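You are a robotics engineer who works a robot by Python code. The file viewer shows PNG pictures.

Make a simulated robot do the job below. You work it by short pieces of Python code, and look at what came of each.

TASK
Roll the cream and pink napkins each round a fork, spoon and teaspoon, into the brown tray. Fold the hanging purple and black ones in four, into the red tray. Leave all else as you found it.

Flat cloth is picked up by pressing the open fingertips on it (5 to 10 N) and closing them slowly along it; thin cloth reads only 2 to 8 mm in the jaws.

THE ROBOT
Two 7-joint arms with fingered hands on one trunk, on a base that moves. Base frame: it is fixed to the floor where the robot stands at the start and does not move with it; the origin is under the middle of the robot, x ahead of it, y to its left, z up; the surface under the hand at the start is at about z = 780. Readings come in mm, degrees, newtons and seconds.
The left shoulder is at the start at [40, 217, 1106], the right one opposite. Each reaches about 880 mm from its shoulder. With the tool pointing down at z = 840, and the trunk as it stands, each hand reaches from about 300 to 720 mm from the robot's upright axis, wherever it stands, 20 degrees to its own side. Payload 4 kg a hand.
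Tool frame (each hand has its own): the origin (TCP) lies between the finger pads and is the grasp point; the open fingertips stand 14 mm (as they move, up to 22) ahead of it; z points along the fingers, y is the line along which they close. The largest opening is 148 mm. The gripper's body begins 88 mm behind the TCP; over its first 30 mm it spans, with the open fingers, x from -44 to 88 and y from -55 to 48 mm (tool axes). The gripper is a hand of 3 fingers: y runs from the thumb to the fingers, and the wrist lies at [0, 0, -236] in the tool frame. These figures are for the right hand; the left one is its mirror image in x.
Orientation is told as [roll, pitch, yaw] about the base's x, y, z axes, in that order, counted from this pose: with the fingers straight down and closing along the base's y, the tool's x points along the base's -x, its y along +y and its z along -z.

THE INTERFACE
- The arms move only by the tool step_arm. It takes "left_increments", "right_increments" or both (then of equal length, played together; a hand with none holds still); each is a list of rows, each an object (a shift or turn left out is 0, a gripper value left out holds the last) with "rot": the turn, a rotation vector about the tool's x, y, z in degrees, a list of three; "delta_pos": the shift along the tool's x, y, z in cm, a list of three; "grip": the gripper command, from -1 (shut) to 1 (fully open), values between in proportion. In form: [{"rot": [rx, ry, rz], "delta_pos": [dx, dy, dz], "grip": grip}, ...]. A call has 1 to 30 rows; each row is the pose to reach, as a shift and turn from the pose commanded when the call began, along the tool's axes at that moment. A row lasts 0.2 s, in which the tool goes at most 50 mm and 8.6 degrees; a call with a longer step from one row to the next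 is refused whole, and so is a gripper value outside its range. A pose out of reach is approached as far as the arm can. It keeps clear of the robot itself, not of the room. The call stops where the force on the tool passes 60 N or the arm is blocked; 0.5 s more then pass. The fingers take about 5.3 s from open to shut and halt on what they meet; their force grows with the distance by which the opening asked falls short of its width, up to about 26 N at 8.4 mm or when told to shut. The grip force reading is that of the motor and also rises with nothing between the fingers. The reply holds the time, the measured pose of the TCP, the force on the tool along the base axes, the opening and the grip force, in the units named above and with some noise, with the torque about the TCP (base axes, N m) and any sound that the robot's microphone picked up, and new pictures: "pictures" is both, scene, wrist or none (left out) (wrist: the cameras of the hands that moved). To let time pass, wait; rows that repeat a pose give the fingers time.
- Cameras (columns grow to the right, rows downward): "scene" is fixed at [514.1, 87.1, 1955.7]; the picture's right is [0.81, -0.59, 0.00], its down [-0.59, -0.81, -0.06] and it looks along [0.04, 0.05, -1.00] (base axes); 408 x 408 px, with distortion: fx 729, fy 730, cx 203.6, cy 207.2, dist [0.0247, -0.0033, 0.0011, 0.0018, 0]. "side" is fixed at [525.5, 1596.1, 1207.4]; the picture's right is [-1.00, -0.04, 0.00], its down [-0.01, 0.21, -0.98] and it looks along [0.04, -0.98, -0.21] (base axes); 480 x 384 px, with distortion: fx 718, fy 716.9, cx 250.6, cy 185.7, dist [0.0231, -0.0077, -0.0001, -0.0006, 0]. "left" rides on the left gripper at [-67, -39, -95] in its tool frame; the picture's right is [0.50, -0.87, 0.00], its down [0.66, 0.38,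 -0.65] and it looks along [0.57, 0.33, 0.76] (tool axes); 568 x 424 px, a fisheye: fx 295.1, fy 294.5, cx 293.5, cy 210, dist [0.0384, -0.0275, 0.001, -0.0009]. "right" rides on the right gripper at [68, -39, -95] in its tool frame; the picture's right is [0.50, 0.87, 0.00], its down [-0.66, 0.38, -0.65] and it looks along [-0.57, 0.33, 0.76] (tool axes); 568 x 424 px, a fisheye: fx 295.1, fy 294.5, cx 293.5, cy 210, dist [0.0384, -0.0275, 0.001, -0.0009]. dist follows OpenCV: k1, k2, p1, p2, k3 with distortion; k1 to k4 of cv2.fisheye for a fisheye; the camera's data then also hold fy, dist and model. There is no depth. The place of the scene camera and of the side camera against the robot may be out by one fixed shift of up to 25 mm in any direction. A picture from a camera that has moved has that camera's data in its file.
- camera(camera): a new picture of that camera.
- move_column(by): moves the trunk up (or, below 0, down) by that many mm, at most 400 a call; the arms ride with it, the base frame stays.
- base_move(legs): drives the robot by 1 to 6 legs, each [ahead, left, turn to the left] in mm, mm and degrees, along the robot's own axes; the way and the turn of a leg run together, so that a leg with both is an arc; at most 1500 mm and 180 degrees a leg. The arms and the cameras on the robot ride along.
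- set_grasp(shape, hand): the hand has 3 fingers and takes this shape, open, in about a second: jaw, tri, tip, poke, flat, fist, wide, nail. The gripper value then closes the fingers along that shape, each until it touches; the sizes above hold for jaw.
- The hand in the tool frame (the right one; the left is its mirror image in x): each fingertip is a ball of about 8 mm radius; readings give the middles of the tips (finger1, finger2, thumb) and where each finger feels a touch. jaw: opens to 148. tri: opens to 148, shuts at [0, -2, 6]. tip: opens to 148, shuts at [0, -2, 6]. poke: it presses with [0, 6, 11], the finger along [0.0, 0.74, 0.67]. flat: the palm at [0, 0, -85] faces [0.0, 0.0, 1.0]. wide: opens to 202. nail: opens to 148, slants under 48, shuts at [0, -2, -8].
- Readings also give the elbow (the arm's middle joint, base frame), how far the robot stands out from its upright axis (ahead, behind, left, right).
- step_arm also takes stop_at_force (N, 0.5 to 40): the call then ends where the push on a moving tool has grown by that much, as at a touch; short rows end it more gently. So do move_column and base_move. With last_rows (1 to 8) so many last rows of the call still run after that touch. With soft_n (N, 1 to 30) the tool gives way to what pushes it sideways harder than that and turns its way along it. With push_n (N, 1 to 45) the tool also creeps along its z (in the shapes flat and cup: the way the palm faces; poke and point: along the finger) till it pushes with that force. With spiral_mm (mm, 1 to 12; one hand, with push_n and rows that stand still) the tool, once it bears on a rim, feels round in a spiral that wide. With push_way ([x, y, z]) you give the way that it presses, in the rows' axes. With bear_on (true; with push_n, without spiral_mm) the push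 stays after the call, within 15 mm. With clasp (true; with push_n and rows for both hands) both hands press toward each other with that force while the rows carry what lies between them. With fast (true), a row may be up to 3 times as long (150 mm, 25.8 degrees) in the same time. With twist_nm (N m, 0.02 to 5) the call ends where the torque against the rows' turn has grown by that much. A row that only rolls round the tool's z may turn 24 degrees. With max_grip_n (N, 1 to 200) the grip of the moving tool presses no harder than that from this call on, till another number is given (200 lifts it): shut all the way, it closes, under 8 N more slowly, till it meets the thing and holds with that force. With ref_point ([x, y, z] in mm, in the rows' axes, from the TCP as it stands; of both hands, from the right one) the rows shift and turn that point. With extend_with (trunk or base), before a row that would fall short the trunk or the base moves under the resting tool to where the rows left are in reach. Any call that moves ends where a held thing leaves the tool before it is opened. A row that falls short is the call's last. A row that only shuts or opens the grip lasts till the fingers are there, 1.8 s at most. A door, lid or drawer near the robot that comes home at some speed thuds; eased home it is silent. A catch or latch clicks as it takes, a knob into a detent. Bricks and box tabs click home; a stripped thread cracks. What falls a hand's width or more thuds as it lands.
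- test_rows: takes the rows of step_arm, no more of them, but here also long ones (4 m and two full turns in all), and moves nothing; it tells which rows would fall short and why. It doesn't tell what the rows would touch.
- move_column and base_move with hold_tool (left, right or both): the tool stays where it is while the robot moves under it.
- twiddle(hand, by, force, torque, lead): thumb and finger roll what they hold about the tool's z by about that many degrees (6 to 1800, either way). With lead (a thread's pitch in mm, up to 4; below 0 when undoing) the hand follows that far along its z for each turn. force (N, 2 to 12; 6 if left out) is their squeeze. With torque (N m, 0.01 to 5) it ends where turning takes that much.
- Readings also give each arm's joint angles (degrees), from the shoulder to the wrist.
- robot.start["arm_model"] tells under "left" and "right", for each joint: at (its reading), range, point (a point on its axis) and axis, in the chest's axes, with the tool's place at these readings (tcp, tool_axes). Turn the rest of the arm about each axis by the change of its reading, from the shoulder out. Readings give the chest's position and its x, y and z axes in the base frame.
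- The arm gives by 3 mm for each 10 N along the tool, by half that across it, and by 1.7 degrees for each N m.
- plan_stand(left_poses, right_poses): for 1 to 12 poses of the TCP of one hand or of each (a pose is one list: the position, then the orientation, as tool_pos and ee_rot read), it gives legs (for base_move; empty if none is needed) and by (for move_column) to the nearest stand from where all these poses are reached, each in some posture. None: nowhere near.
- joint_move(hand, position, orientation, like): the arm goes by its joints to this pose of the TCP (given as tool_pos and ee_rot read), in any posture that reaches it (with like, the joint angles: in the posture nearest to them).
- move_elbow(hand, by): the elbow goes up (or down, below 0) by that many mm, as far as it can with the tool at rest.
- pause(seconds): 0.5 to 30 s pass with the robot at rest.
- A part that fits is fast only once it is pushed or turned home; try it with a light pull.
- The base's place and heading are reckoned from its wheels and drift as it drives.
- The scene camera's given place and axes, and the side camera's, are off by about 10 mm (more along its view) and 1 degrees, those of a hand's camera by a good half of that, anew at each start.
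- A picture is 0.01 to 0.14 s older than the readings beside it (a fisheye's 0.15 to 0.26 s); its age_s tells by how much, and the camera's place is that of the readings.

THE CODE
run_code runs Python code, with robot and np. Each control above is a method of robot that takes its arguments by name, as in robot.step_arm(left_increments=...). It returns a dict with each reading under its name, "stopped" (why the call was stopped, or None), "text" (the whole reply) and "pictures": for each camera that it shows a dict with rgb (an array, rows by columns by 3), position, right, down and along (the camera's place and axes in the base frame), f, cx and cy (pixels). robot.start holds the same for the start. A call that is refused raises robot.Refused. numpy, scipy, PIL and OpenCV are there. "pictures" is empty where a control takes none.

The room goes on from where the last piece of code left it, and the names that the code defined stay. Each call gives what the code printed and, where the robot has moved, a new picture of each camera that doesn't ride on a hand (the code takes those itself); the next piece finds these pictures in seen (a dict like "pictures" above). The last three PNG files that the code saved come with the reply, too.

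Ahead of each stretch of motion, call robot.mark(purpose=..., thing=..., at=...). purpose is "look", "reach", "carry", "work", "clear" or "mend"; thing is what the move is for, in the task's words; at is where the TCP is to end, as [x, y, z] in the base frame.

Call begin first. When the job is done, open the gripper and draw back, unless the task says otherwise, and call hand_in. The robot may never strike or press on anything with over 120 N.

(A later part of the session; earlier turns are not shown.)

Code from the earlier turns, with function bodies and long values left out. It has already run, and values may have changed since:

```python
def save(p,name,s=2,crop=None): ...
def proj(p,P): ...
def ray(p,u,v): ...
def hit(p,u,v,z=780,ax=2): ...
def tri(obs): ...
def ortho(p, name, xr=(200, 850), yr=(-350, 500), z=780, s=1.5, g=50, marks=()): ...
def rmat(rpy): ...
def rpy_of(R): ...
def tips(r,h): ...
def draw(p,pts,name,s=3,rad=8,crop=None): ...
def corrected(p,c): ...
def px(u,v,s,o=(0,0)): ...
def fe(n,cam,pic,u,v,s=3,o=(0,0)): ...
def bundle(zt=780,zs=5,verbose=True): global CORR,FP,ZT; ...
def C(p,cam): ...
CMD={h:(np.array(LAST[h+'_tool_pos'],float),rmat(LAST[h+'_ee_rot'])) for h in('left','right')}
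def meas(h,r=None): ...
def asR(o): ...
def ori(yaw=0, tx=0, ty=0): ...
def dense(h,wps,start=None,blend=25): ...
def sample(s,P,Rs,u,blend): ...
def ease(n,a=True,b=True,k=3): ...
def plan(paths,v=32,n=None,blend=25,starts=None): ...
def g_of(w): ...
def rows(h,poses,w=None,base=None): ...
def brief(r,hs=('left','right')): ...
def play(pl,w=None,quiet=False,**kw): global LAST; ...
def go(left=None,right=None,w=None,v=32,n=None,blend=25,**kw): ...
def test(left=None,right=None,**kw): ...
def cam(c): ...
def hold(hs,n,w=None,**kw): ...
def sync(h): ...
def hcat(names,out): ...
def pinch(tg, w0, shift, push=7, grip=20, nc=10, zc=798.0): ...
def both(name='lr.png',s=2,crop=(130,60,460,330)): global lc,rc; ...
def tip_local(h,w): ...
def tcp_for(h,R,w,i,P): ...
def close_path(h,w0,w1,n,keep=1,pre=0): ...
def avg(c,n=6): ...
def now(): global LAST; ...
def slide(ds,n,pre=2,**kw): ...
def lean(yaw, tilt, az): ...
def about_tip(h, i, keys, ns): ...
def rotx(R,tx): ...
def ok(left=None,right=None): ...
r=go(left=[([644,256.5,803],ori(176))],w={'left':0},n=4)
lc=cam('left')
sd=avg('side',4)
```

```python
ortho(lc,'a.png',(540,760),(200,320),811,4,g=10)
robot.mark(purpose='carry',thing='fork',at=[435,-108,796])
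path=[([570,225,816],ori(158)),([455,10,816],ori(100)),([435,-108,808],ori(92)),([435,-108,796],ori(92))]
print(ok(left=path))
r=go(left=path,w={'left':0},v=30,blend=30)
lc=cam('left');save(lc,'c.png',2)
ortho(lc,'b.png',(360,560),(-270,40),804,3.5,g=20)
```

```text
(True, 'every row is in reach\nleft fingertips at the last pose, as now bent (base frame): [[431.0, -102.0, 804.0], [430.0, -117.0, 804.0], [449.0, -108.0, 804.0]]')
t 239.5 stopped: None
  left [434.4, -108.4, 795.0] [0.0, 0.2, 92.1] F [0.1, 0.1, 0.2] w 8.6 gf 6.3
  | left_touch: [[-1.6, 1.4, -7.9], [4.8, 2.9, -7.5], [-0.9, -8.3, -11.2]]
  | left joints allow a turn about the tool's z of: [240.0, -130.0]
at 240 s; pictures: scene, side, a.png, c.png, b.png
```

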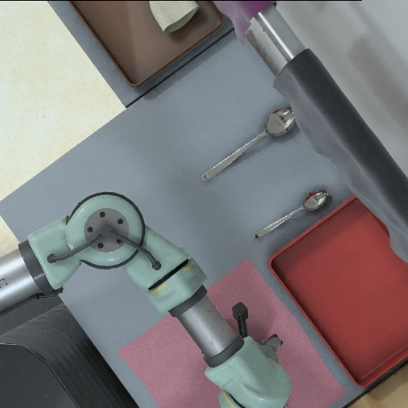

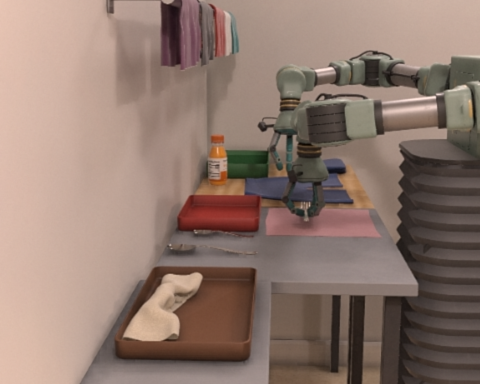

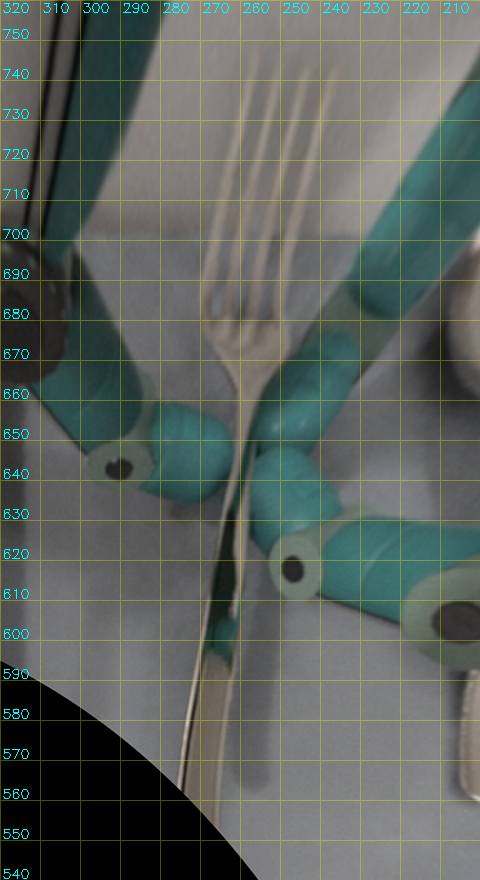

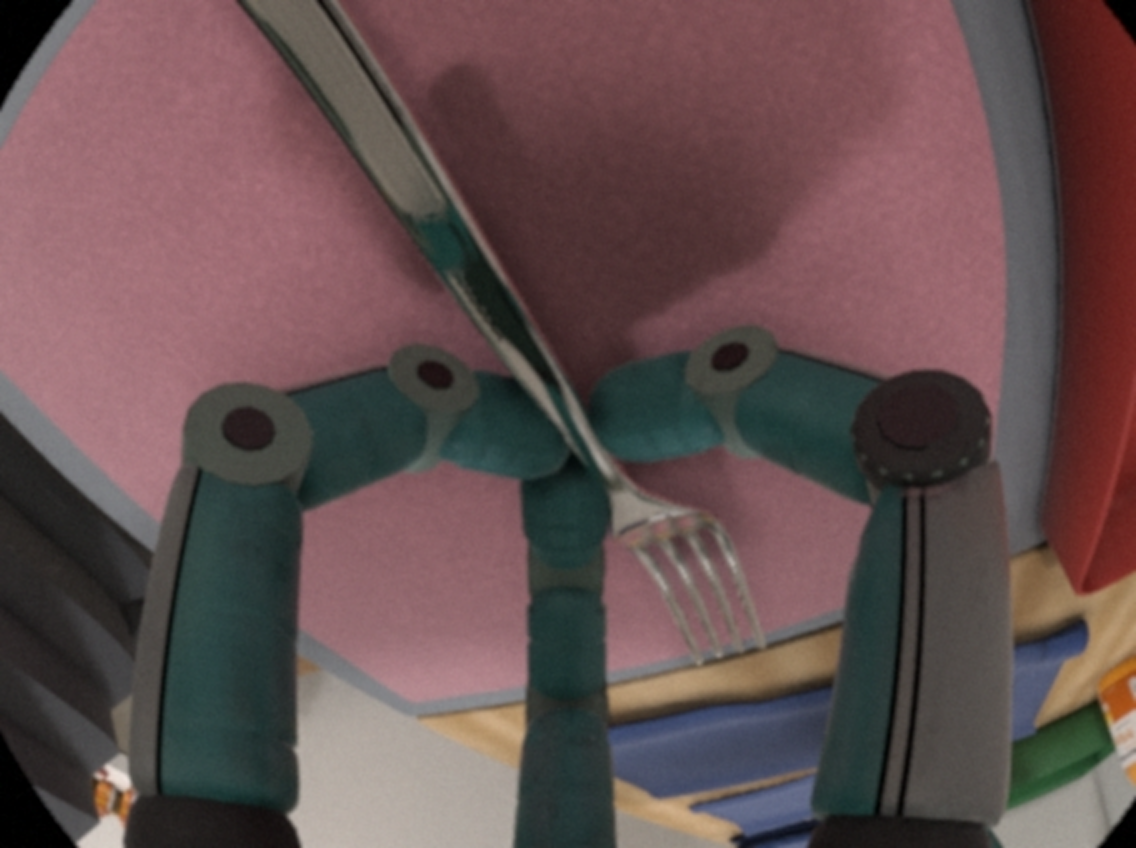

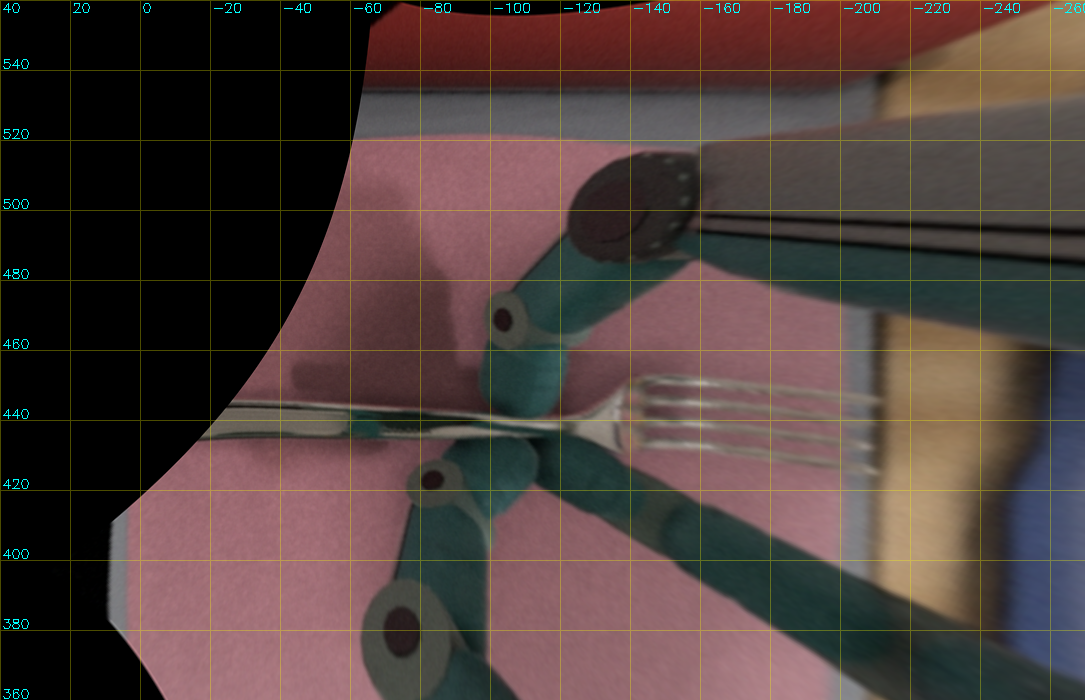

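```python
robot.mark(purpose='carry',thing='fork',at=[435,-108,783])
r=go(left=[([435,-108,783],ori(92))],w={'left':0},n=3,quiet=True)
print(r['left_tool_pos'],r['left_ft_force'])
robot.mark(purpose='clear',thing='fork',at=[435,-108,805])
r=hold(['left'],3,w={'left':[14,22,26]},quiet=True)
r=go(left=[([435,-108,806],ori(92))],w={'left':26},n=3,quiet=True)
lc=cam('left');ortho(lc,'b.png',(360,560),(-270,40),789,3.5,g=20)
robot.mark(purpose='reach',thing='spoon',at=[648,160.5,802])
path=[([470,-20,820],ori(110)),([610,145,818],ori(170)),([648,160.5,802],ori(180))]
r=go(left=path,w={'left':26},v=34,blend=25)
lc=cam('left');save(lc,'c.png',2)
ortho(lc,'a.png',(570,730),(110,220),794,6,g=10)
```

```text
[434.1, -109.0, 781.9] [-0.5, -0.2, 0.0]
t 247.3 stopped: None
  left [647.4, 160.3, 801.1] [0.2, 0.0, -180.0] F [-0.4, -0.3, 0.3] w 26.5 gf 0.1
  | left joints allow a turn about the tool's z of: [260.0, -90.0]
at 247 s; pictures: scene, side, b.png, c.png, a.png
```

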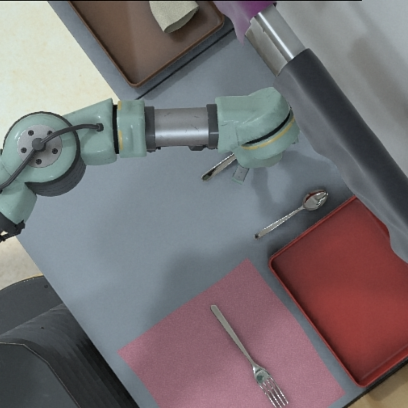

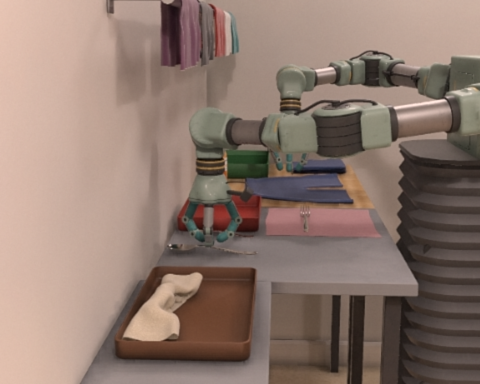

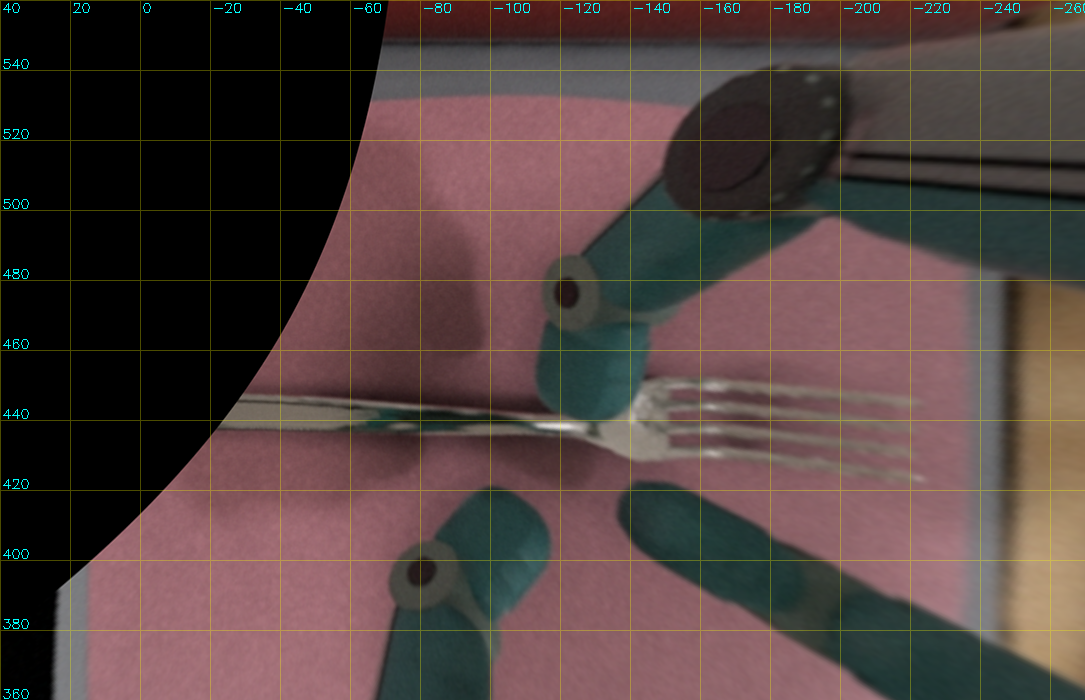

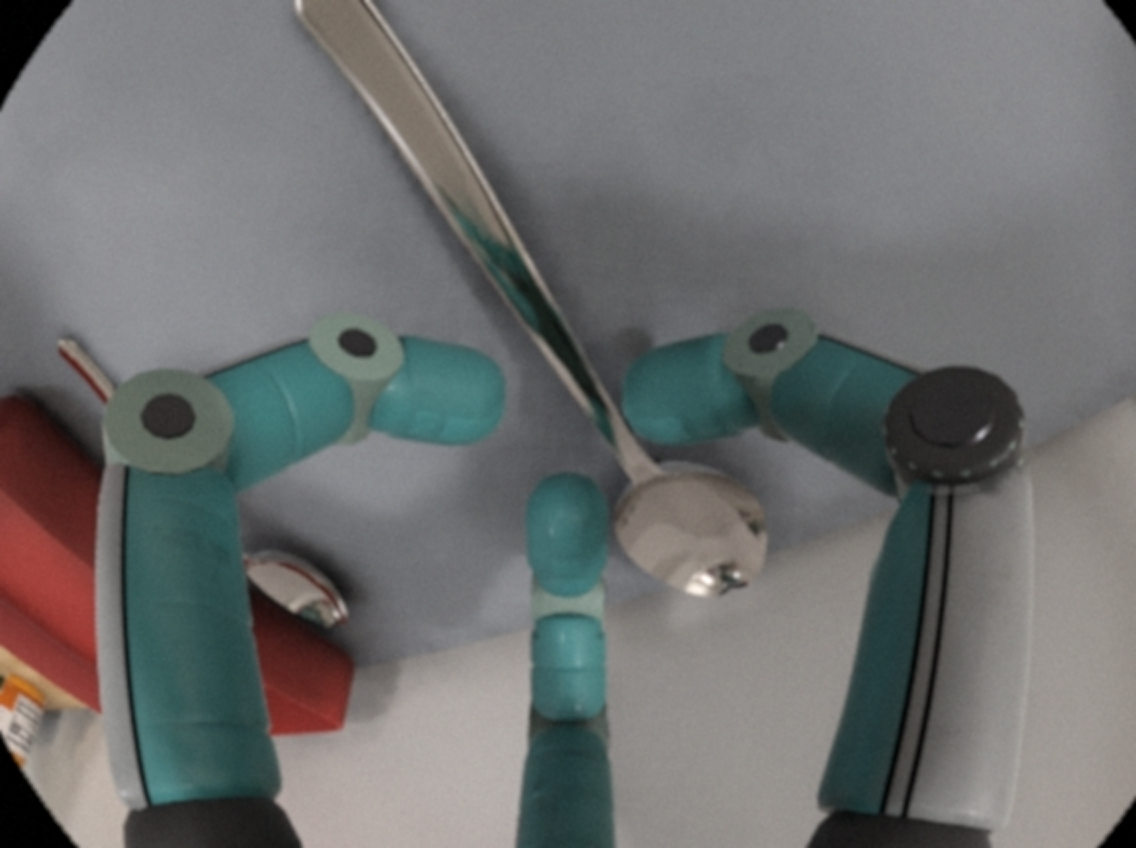

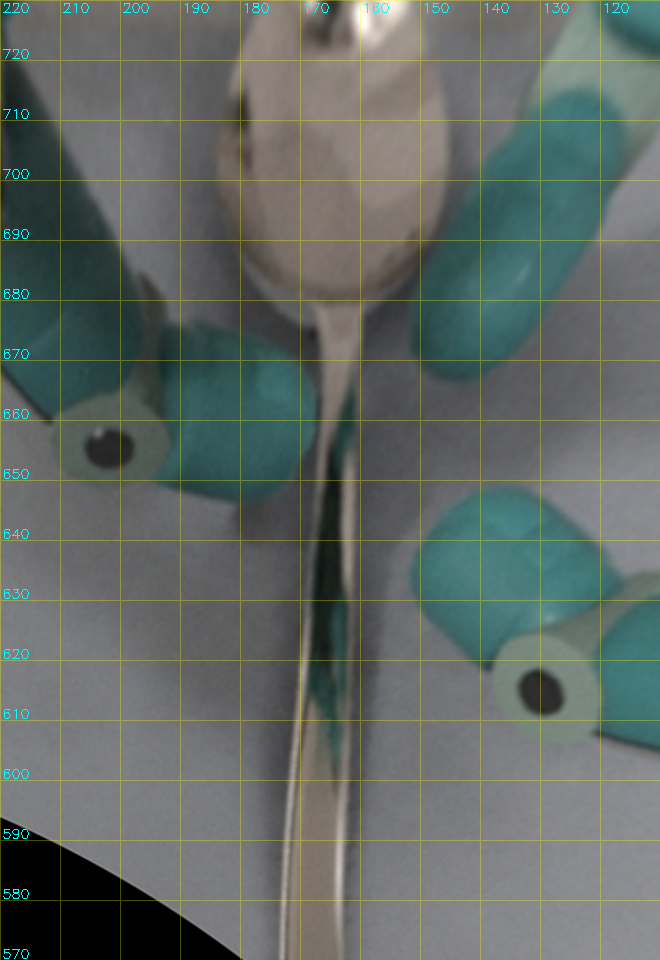

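```python
robot.mark(purpose='reach',thing='spoon',at=[651,159.8,785.5])
r=go(left=[([651,159.8,785.5],ori(178))],w={'left':26},n=3)
r=hold(['left'],4,w={'left':[18,8,0,0]},max_grip_n=7)
print(r['left_fingertips'],tips(r,'left').round(1))
lc=cam('left');save(lc,'c.png',2)
sc=avg('scene',4);ortho(sc,'b.png',(360,560),(-270,40),789,3.5,g=20)
```

```text
t 248.5 stopped: None
  left [650.6, 159.3, 784.3] [0.1, -0.2, 178.0] F [-0.2, 0.0, 0.9] w 26.5 gf 0.0
  | left joints allow a turn about the tool's z of: [260.0, -90.0]
t 250.7 stopped: None
  left [650.6, 159.4, 784.2] [0.1, -0.2, 178.0] F [-0.2, -0.3, 0.8] w 8.8 gf 7.1
  | left_touch: [[-7.3, 0.4, -9.6], [7.3, 0.3, -12.4], [-0.8, -6.6, -12.1]]
  | left joints allow a turn about the tool's z of: [260.0, -90.0]
[[-9.0, 5.8, -10.3], [8.4, 4.6, -10.2], [0.0, -12.4, -9.5]] [[641.4 153.9 794.5]
 [658.9 154.5 794.4]
 [651.1 171.8 793.7]]
at 251 s; pictures: scene, side, c.png, b.png
```

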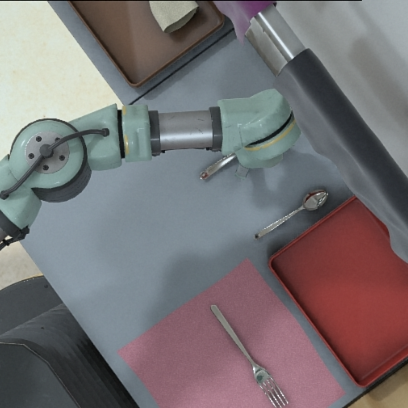

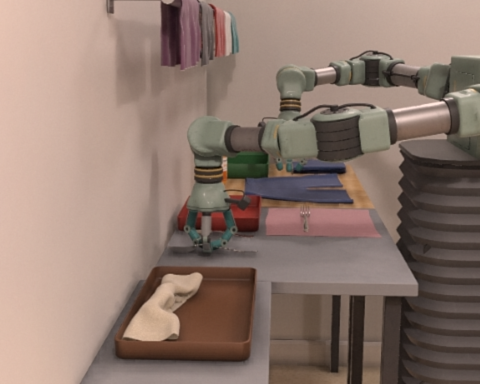

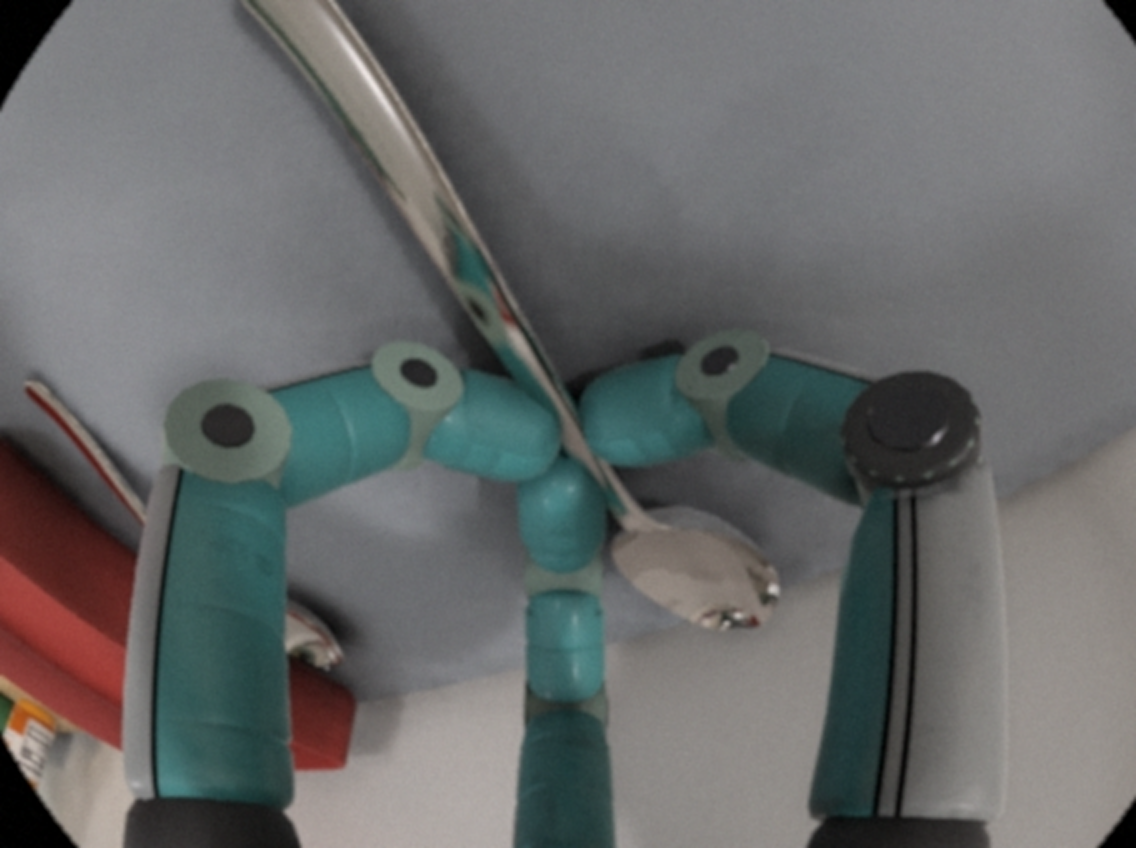

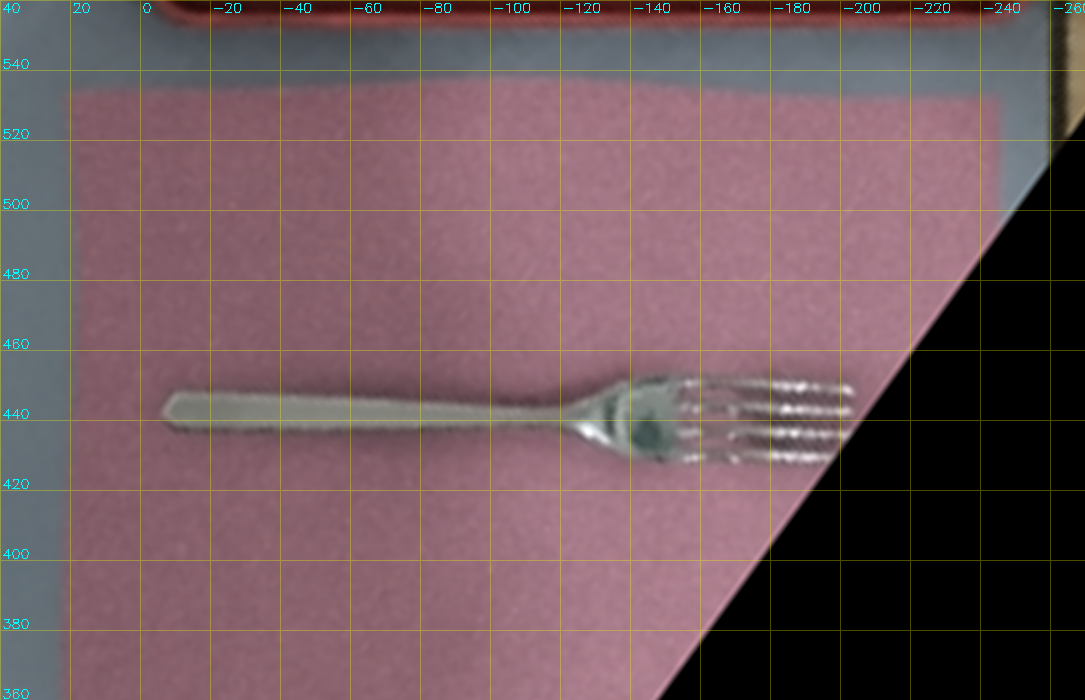

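```python
robot.mark(purpose='carry',thing='spoon',at=[648,159.8,806])
r=go(left=[([649,159.8,806],ori(178))],w={'left':0},n=4)
print(r['left_fingertips'])
lc=cam('left');save(lc,'c.png',2)
sd=avg('side',4);save(sd,'b.png',10,(150,200,270,290))
ortho(lc,'a.png',(540,760),(110,220),815,4,g=10)
```

```text
t 252.0 stopped: None
  left [649.0, 159.1, 804.7] [0.1, -0.2, 178.0] F [0.4, -0.1, -0.6] w 0.0 gf 6.8
  | left joints allow a turn about the tool's z of: [260.0, -90.0]
[[-5.9, 4.4, -7.7], [6.2, 5.1, -8.0], [-0.3, -7.9, -8.0]]
at 252 s; pictures: scene, side, c.png, b.png, a.png
```

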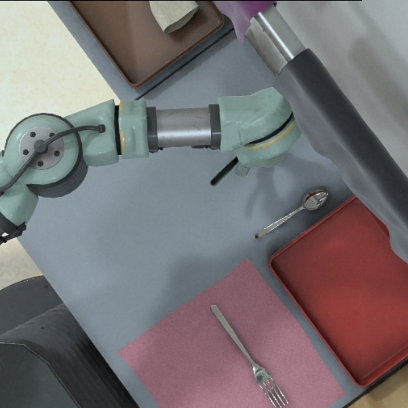

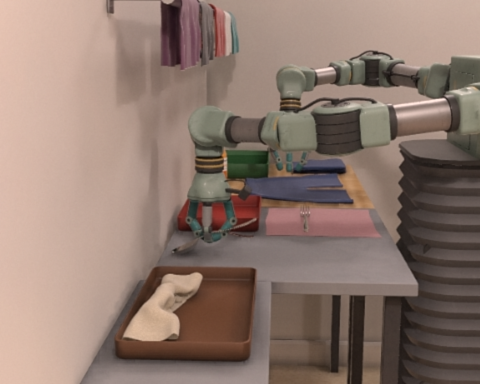

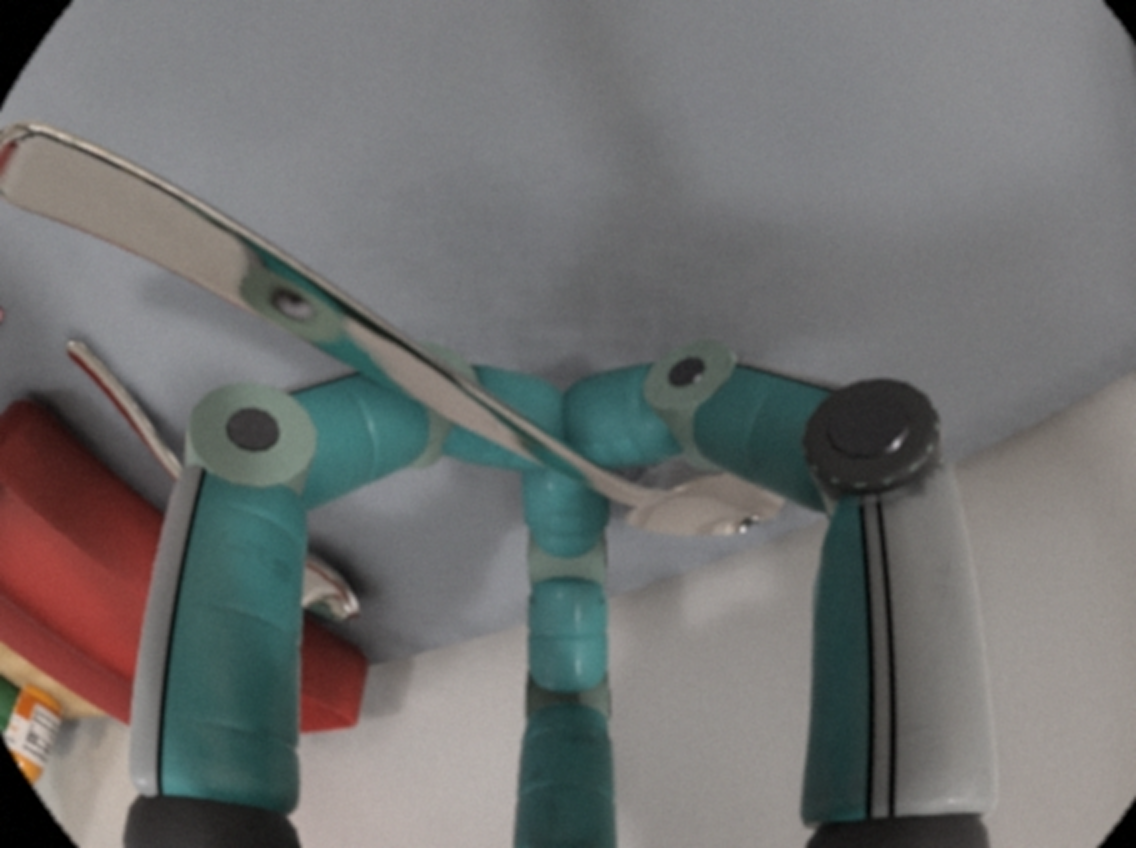

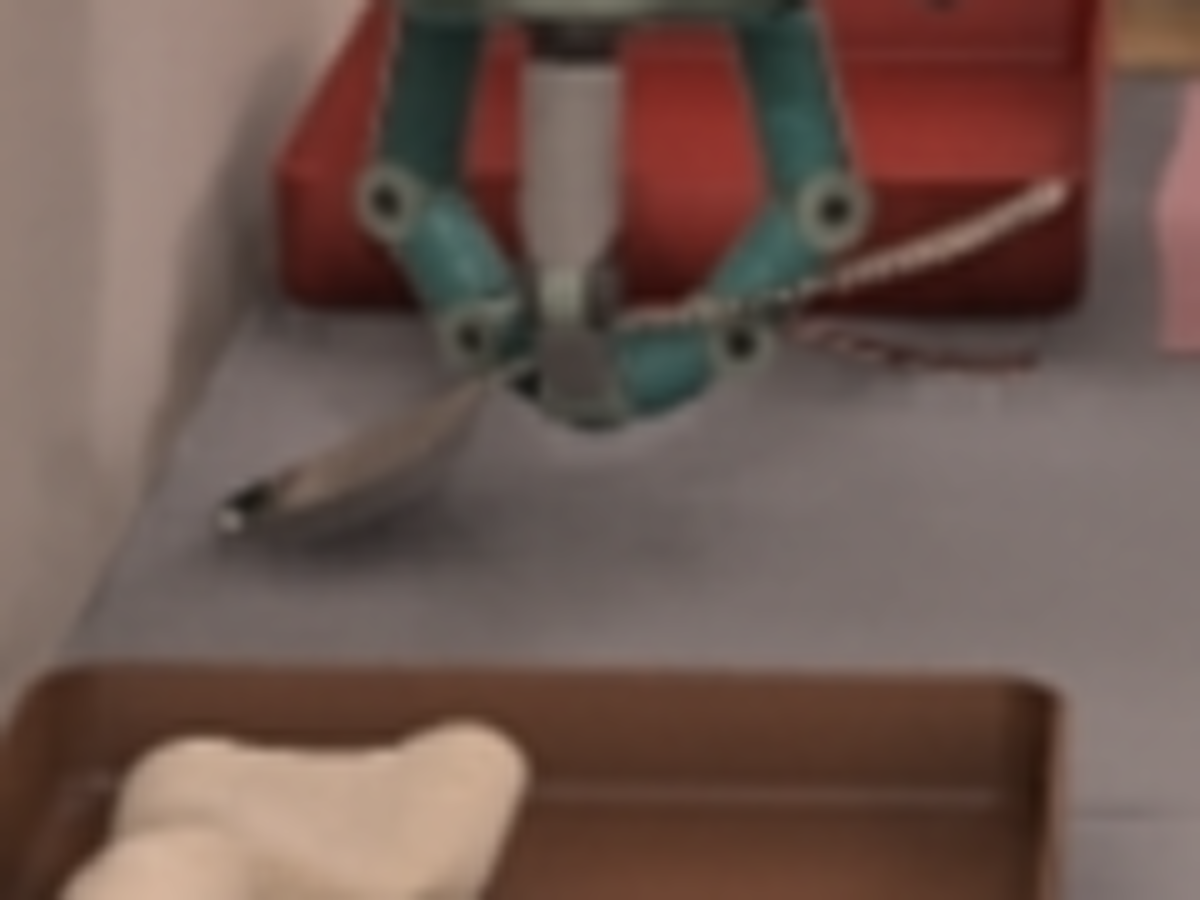

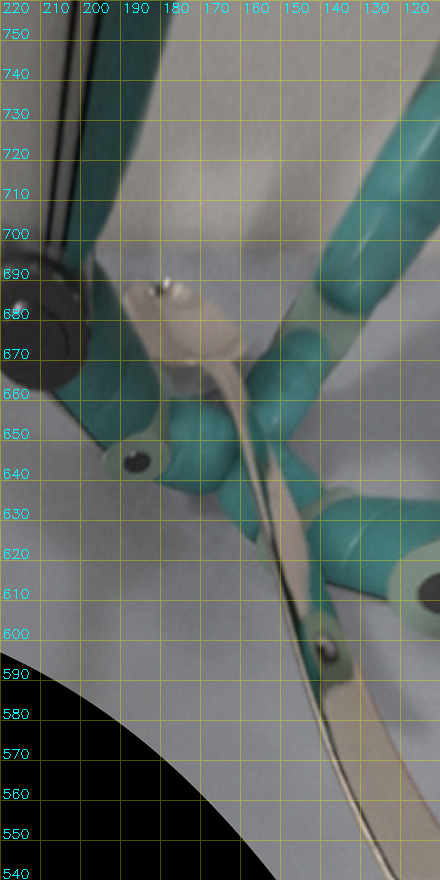

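```python
robot.mark(purpose='mend',thing='spoon',at=[658,159.8,788.5])
ps=[(np.array([651,159.8,z],float),ori(178)) for z in (800,793,787,785,785,785,786.5,788.5)]
r=play({'left':ps},{'left':[0,0,0,8,16,24,24,24]})
lc=cam('left');save(lc,'c.png',2)
ortho(lc,'a.png',(570,730),(110,220),795,6,g=10,marks=tips(r,'left'))
```

```text
t 254.7 stopped: None
  left [650.8, 159.1, 787.1] [0.1, -0.1, 178.0] F [-0.2, -0.3, -0.4] w 22.6 gf 0.1
  | left joints allow a turn about the tool's z of: [260.0, -90.0]
at 255 s; pictures: scene, side, c.png, a.png
```

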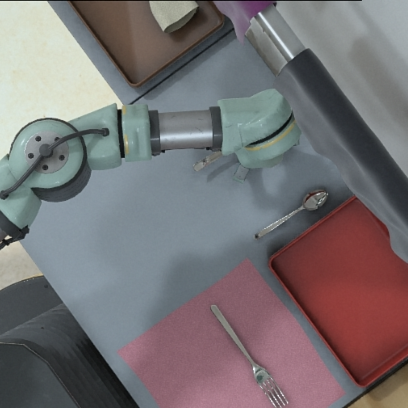

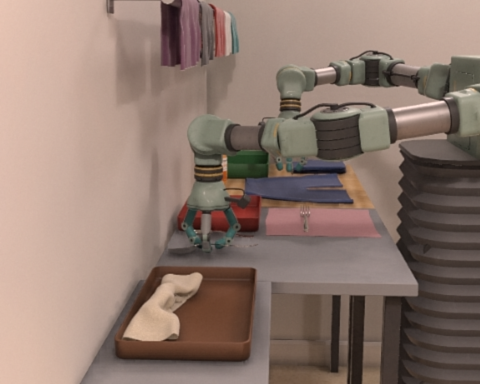

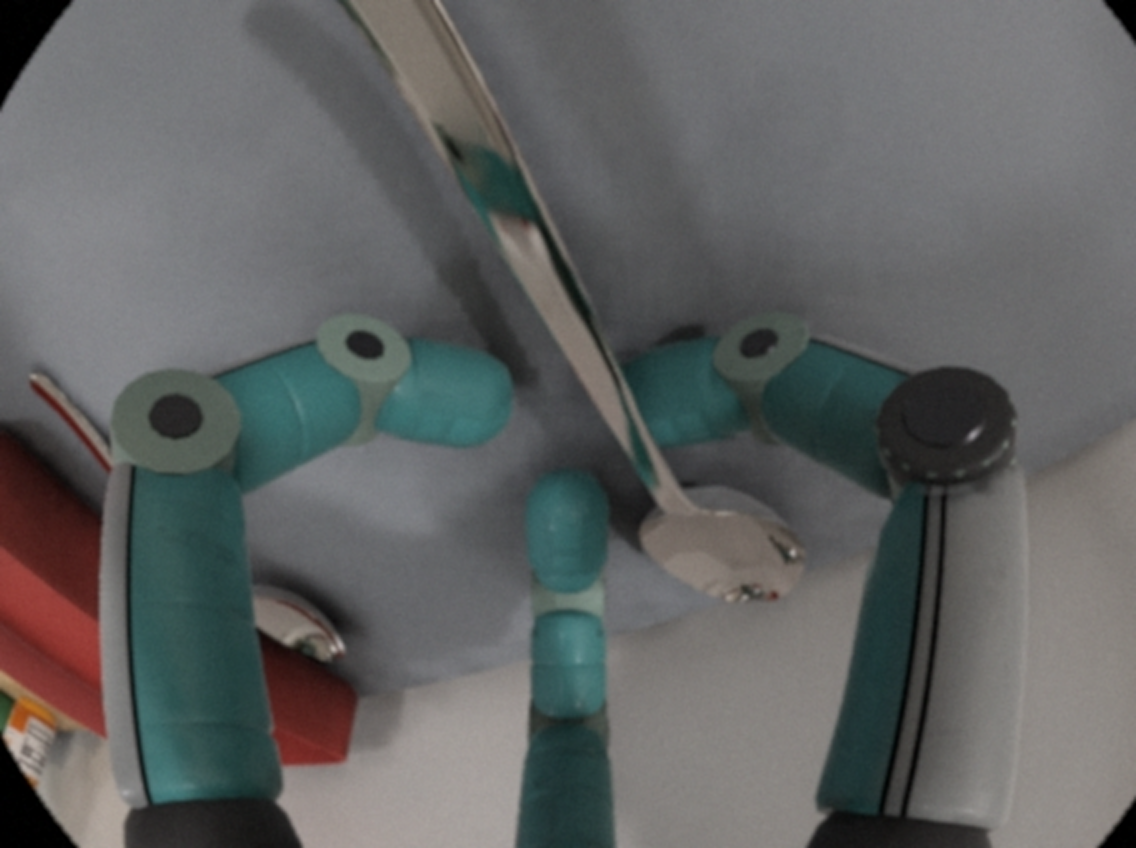

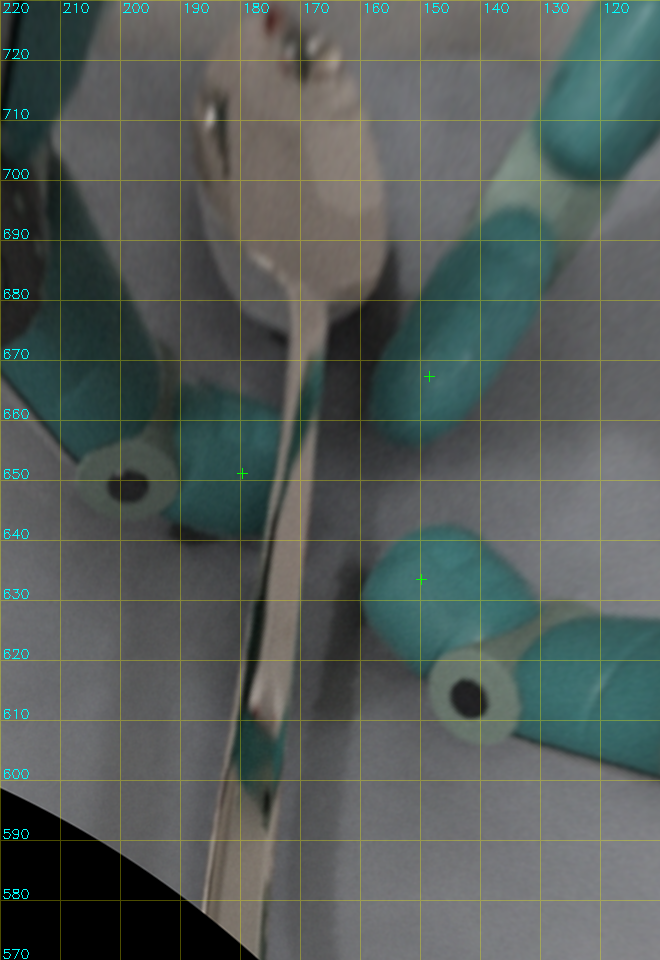

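```python
ps=[(np.array([651,y,z],float),ori(178)) for y,z in ((162,786),(165,785),(168,785),(169,785))]
r=play({'left':ps},{'left':[28,32,34,34]})
lc=cam('left');save(lc,'c.png',2)
ortho(lc,'a.png',(570,730),(110,220),795,6,g=10,marks=tips(r,'left'))
sd=avg('side',4);save(sd,'b.png',10,(150,200,270,290))
```

```text
t 255.7 stopped: None
  left [651.1, 167.9, 784.0] [0.1, -0.1, 178.0] F [0.3, -0.6, 0.5] w 32.8 gf 0.0
  | left joints allow a turn about the tool's z of: [260.0, -90.0]
at 256 s; pictures: scene, side, c.png, a.png, b.png
```

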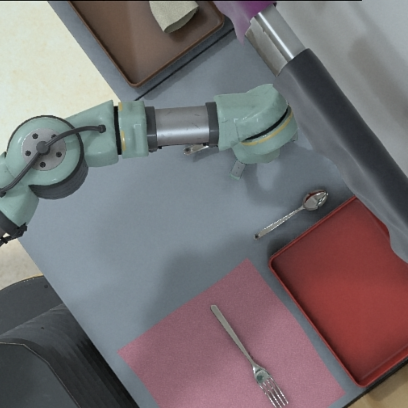

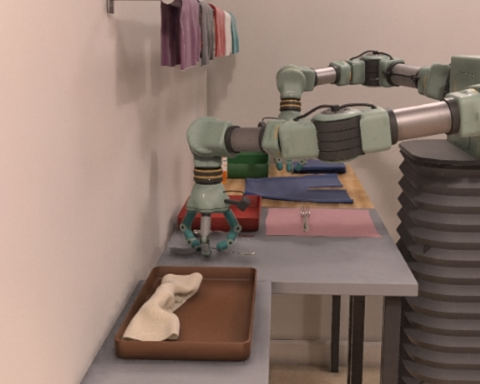

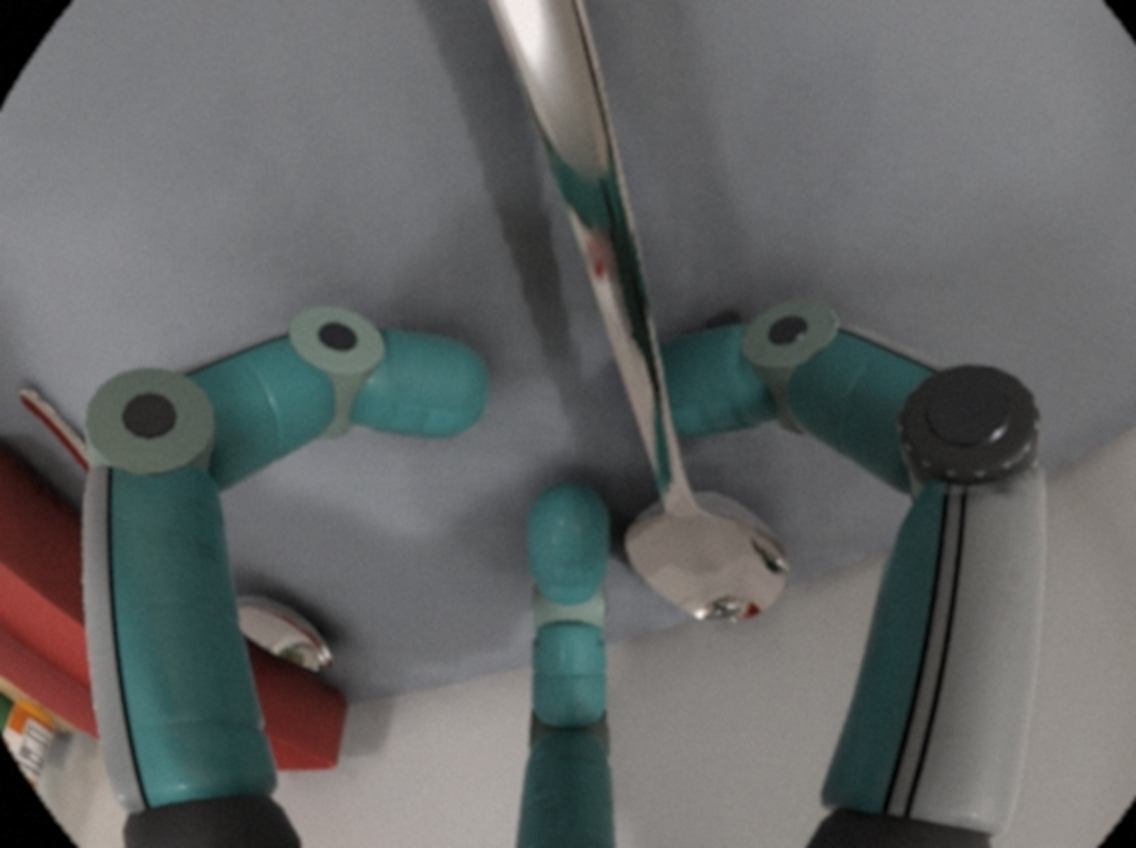

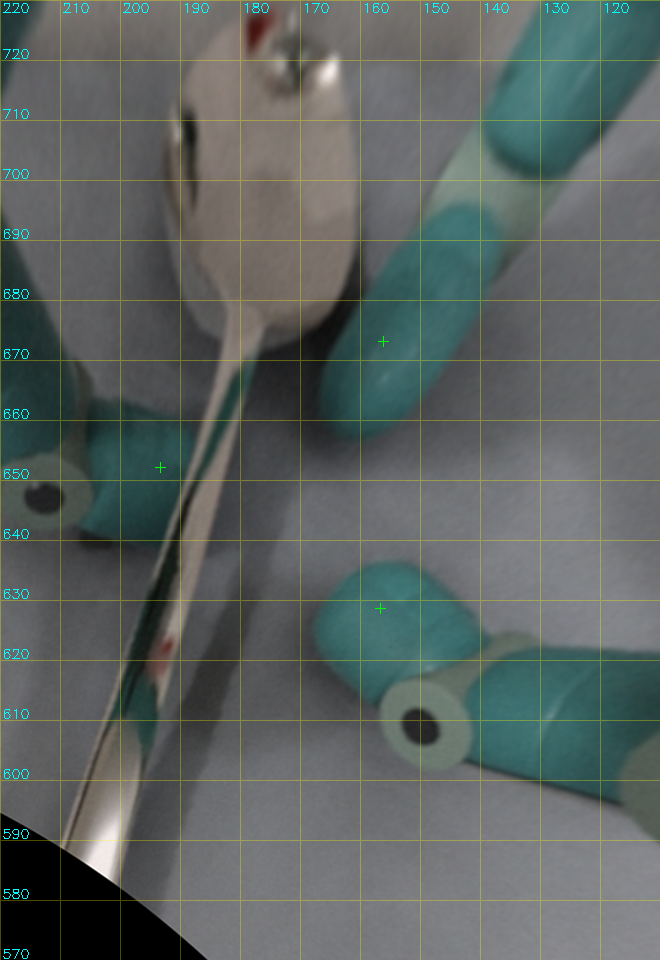

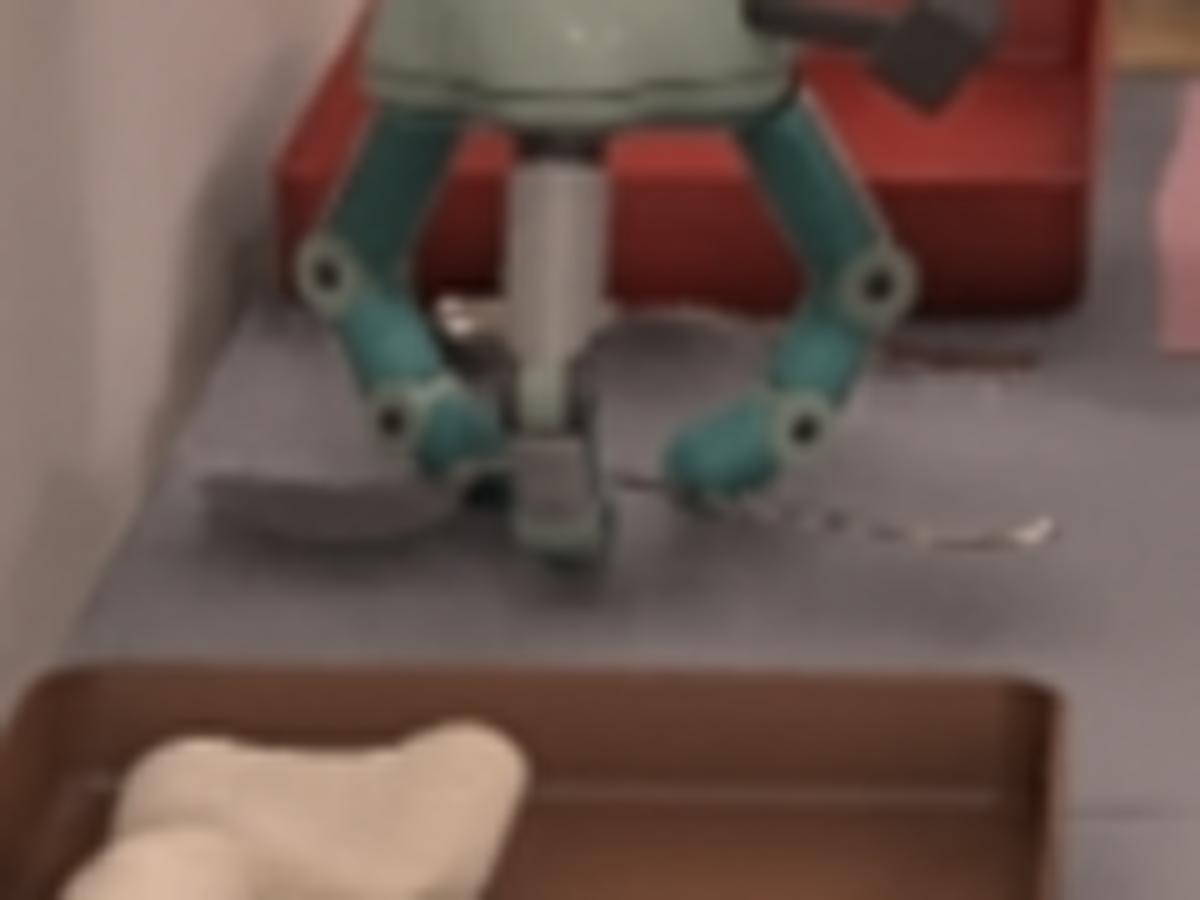

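```python
ps=[(np.array([x,y,z],float),ori(yw)) for x,y,z,yw in ((651,169,782,178),(651,169,780.5,178),(651,169,780.5,178),(652.5,172,780.5,175),(654,175,780.5,171),(656,177.5,780.5,167),(657,179,781,165))]
r=play({'left':ps},{'left':[34,34,34,34,34,32,30]})
lc=cam('left');save(lc,'c.png',2)
ortho(lc,'a.png',(570,730),(120,240),795,6,g=10,marks=tips(r,'left'))
```

```text
t 257.7 stopped: stopped in row 7 (left hand): the held thing left the tool; the commanded pose is now the measured one
  left [657.1, 178.4, 779.8] [0.1, -0.1, 165.0] F [-0.4, -0.4, 0.2] w 29.4 gf 0.0
  | left joints allow a turn about the tool's z of: [240.0, -110.0]
  | stopped in row 7 (left hand): the held thing left the tool; the commanded pose is now the measured one
at 258 s; pictures: scene, side, c.png, a.png
```

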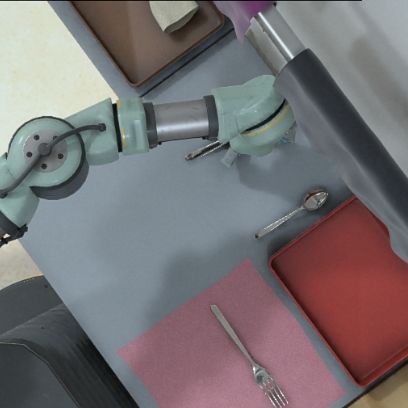

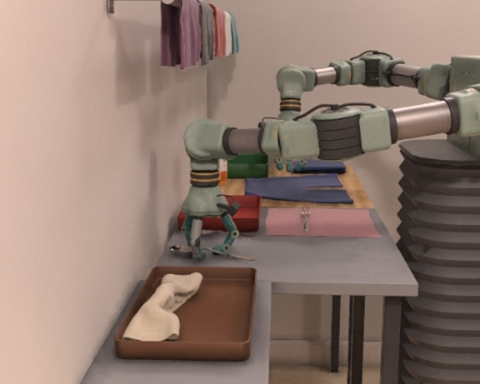

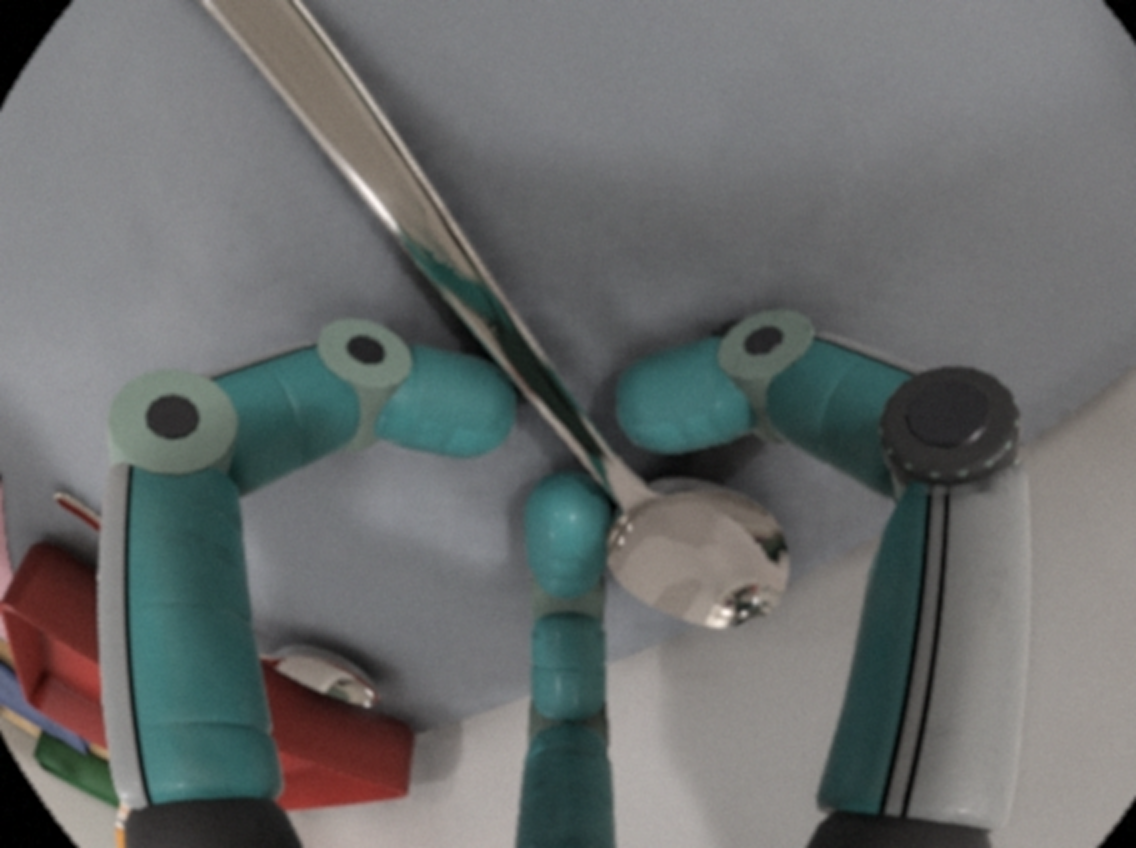

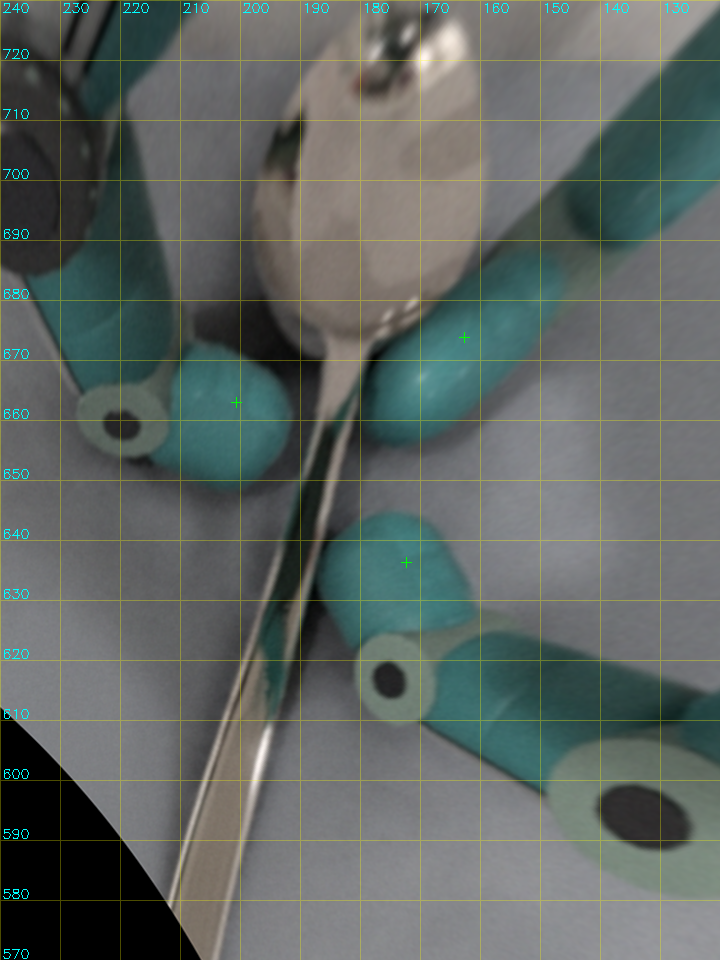

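```python
robot.mark(purpose='reach',thing='spoon',at=[657,181,788])
cur=meas('left')[0]
CMD['left']=(cur,ori(165))
ps=[(np.array([x,y,z],float),ori(164.5)) for x,y,z in ((656.8,179.8,783.5),(656.6,180.8,787.4),(656.6,180.8,787.4))]
r=play({'left':ps},{'left':[28,26,24]})
```

```text
t 258.9 stopped: None
  left [656.4, 180.9, 787.1] [0.0, -0.2, 164.5] F [-0.2, -0.4, -0.4] w 24.2 gf 0.0
  | left joints allow a turn about the tool's z of: [240.0, -110.0]
at 259 s; pictures: scene, side
```

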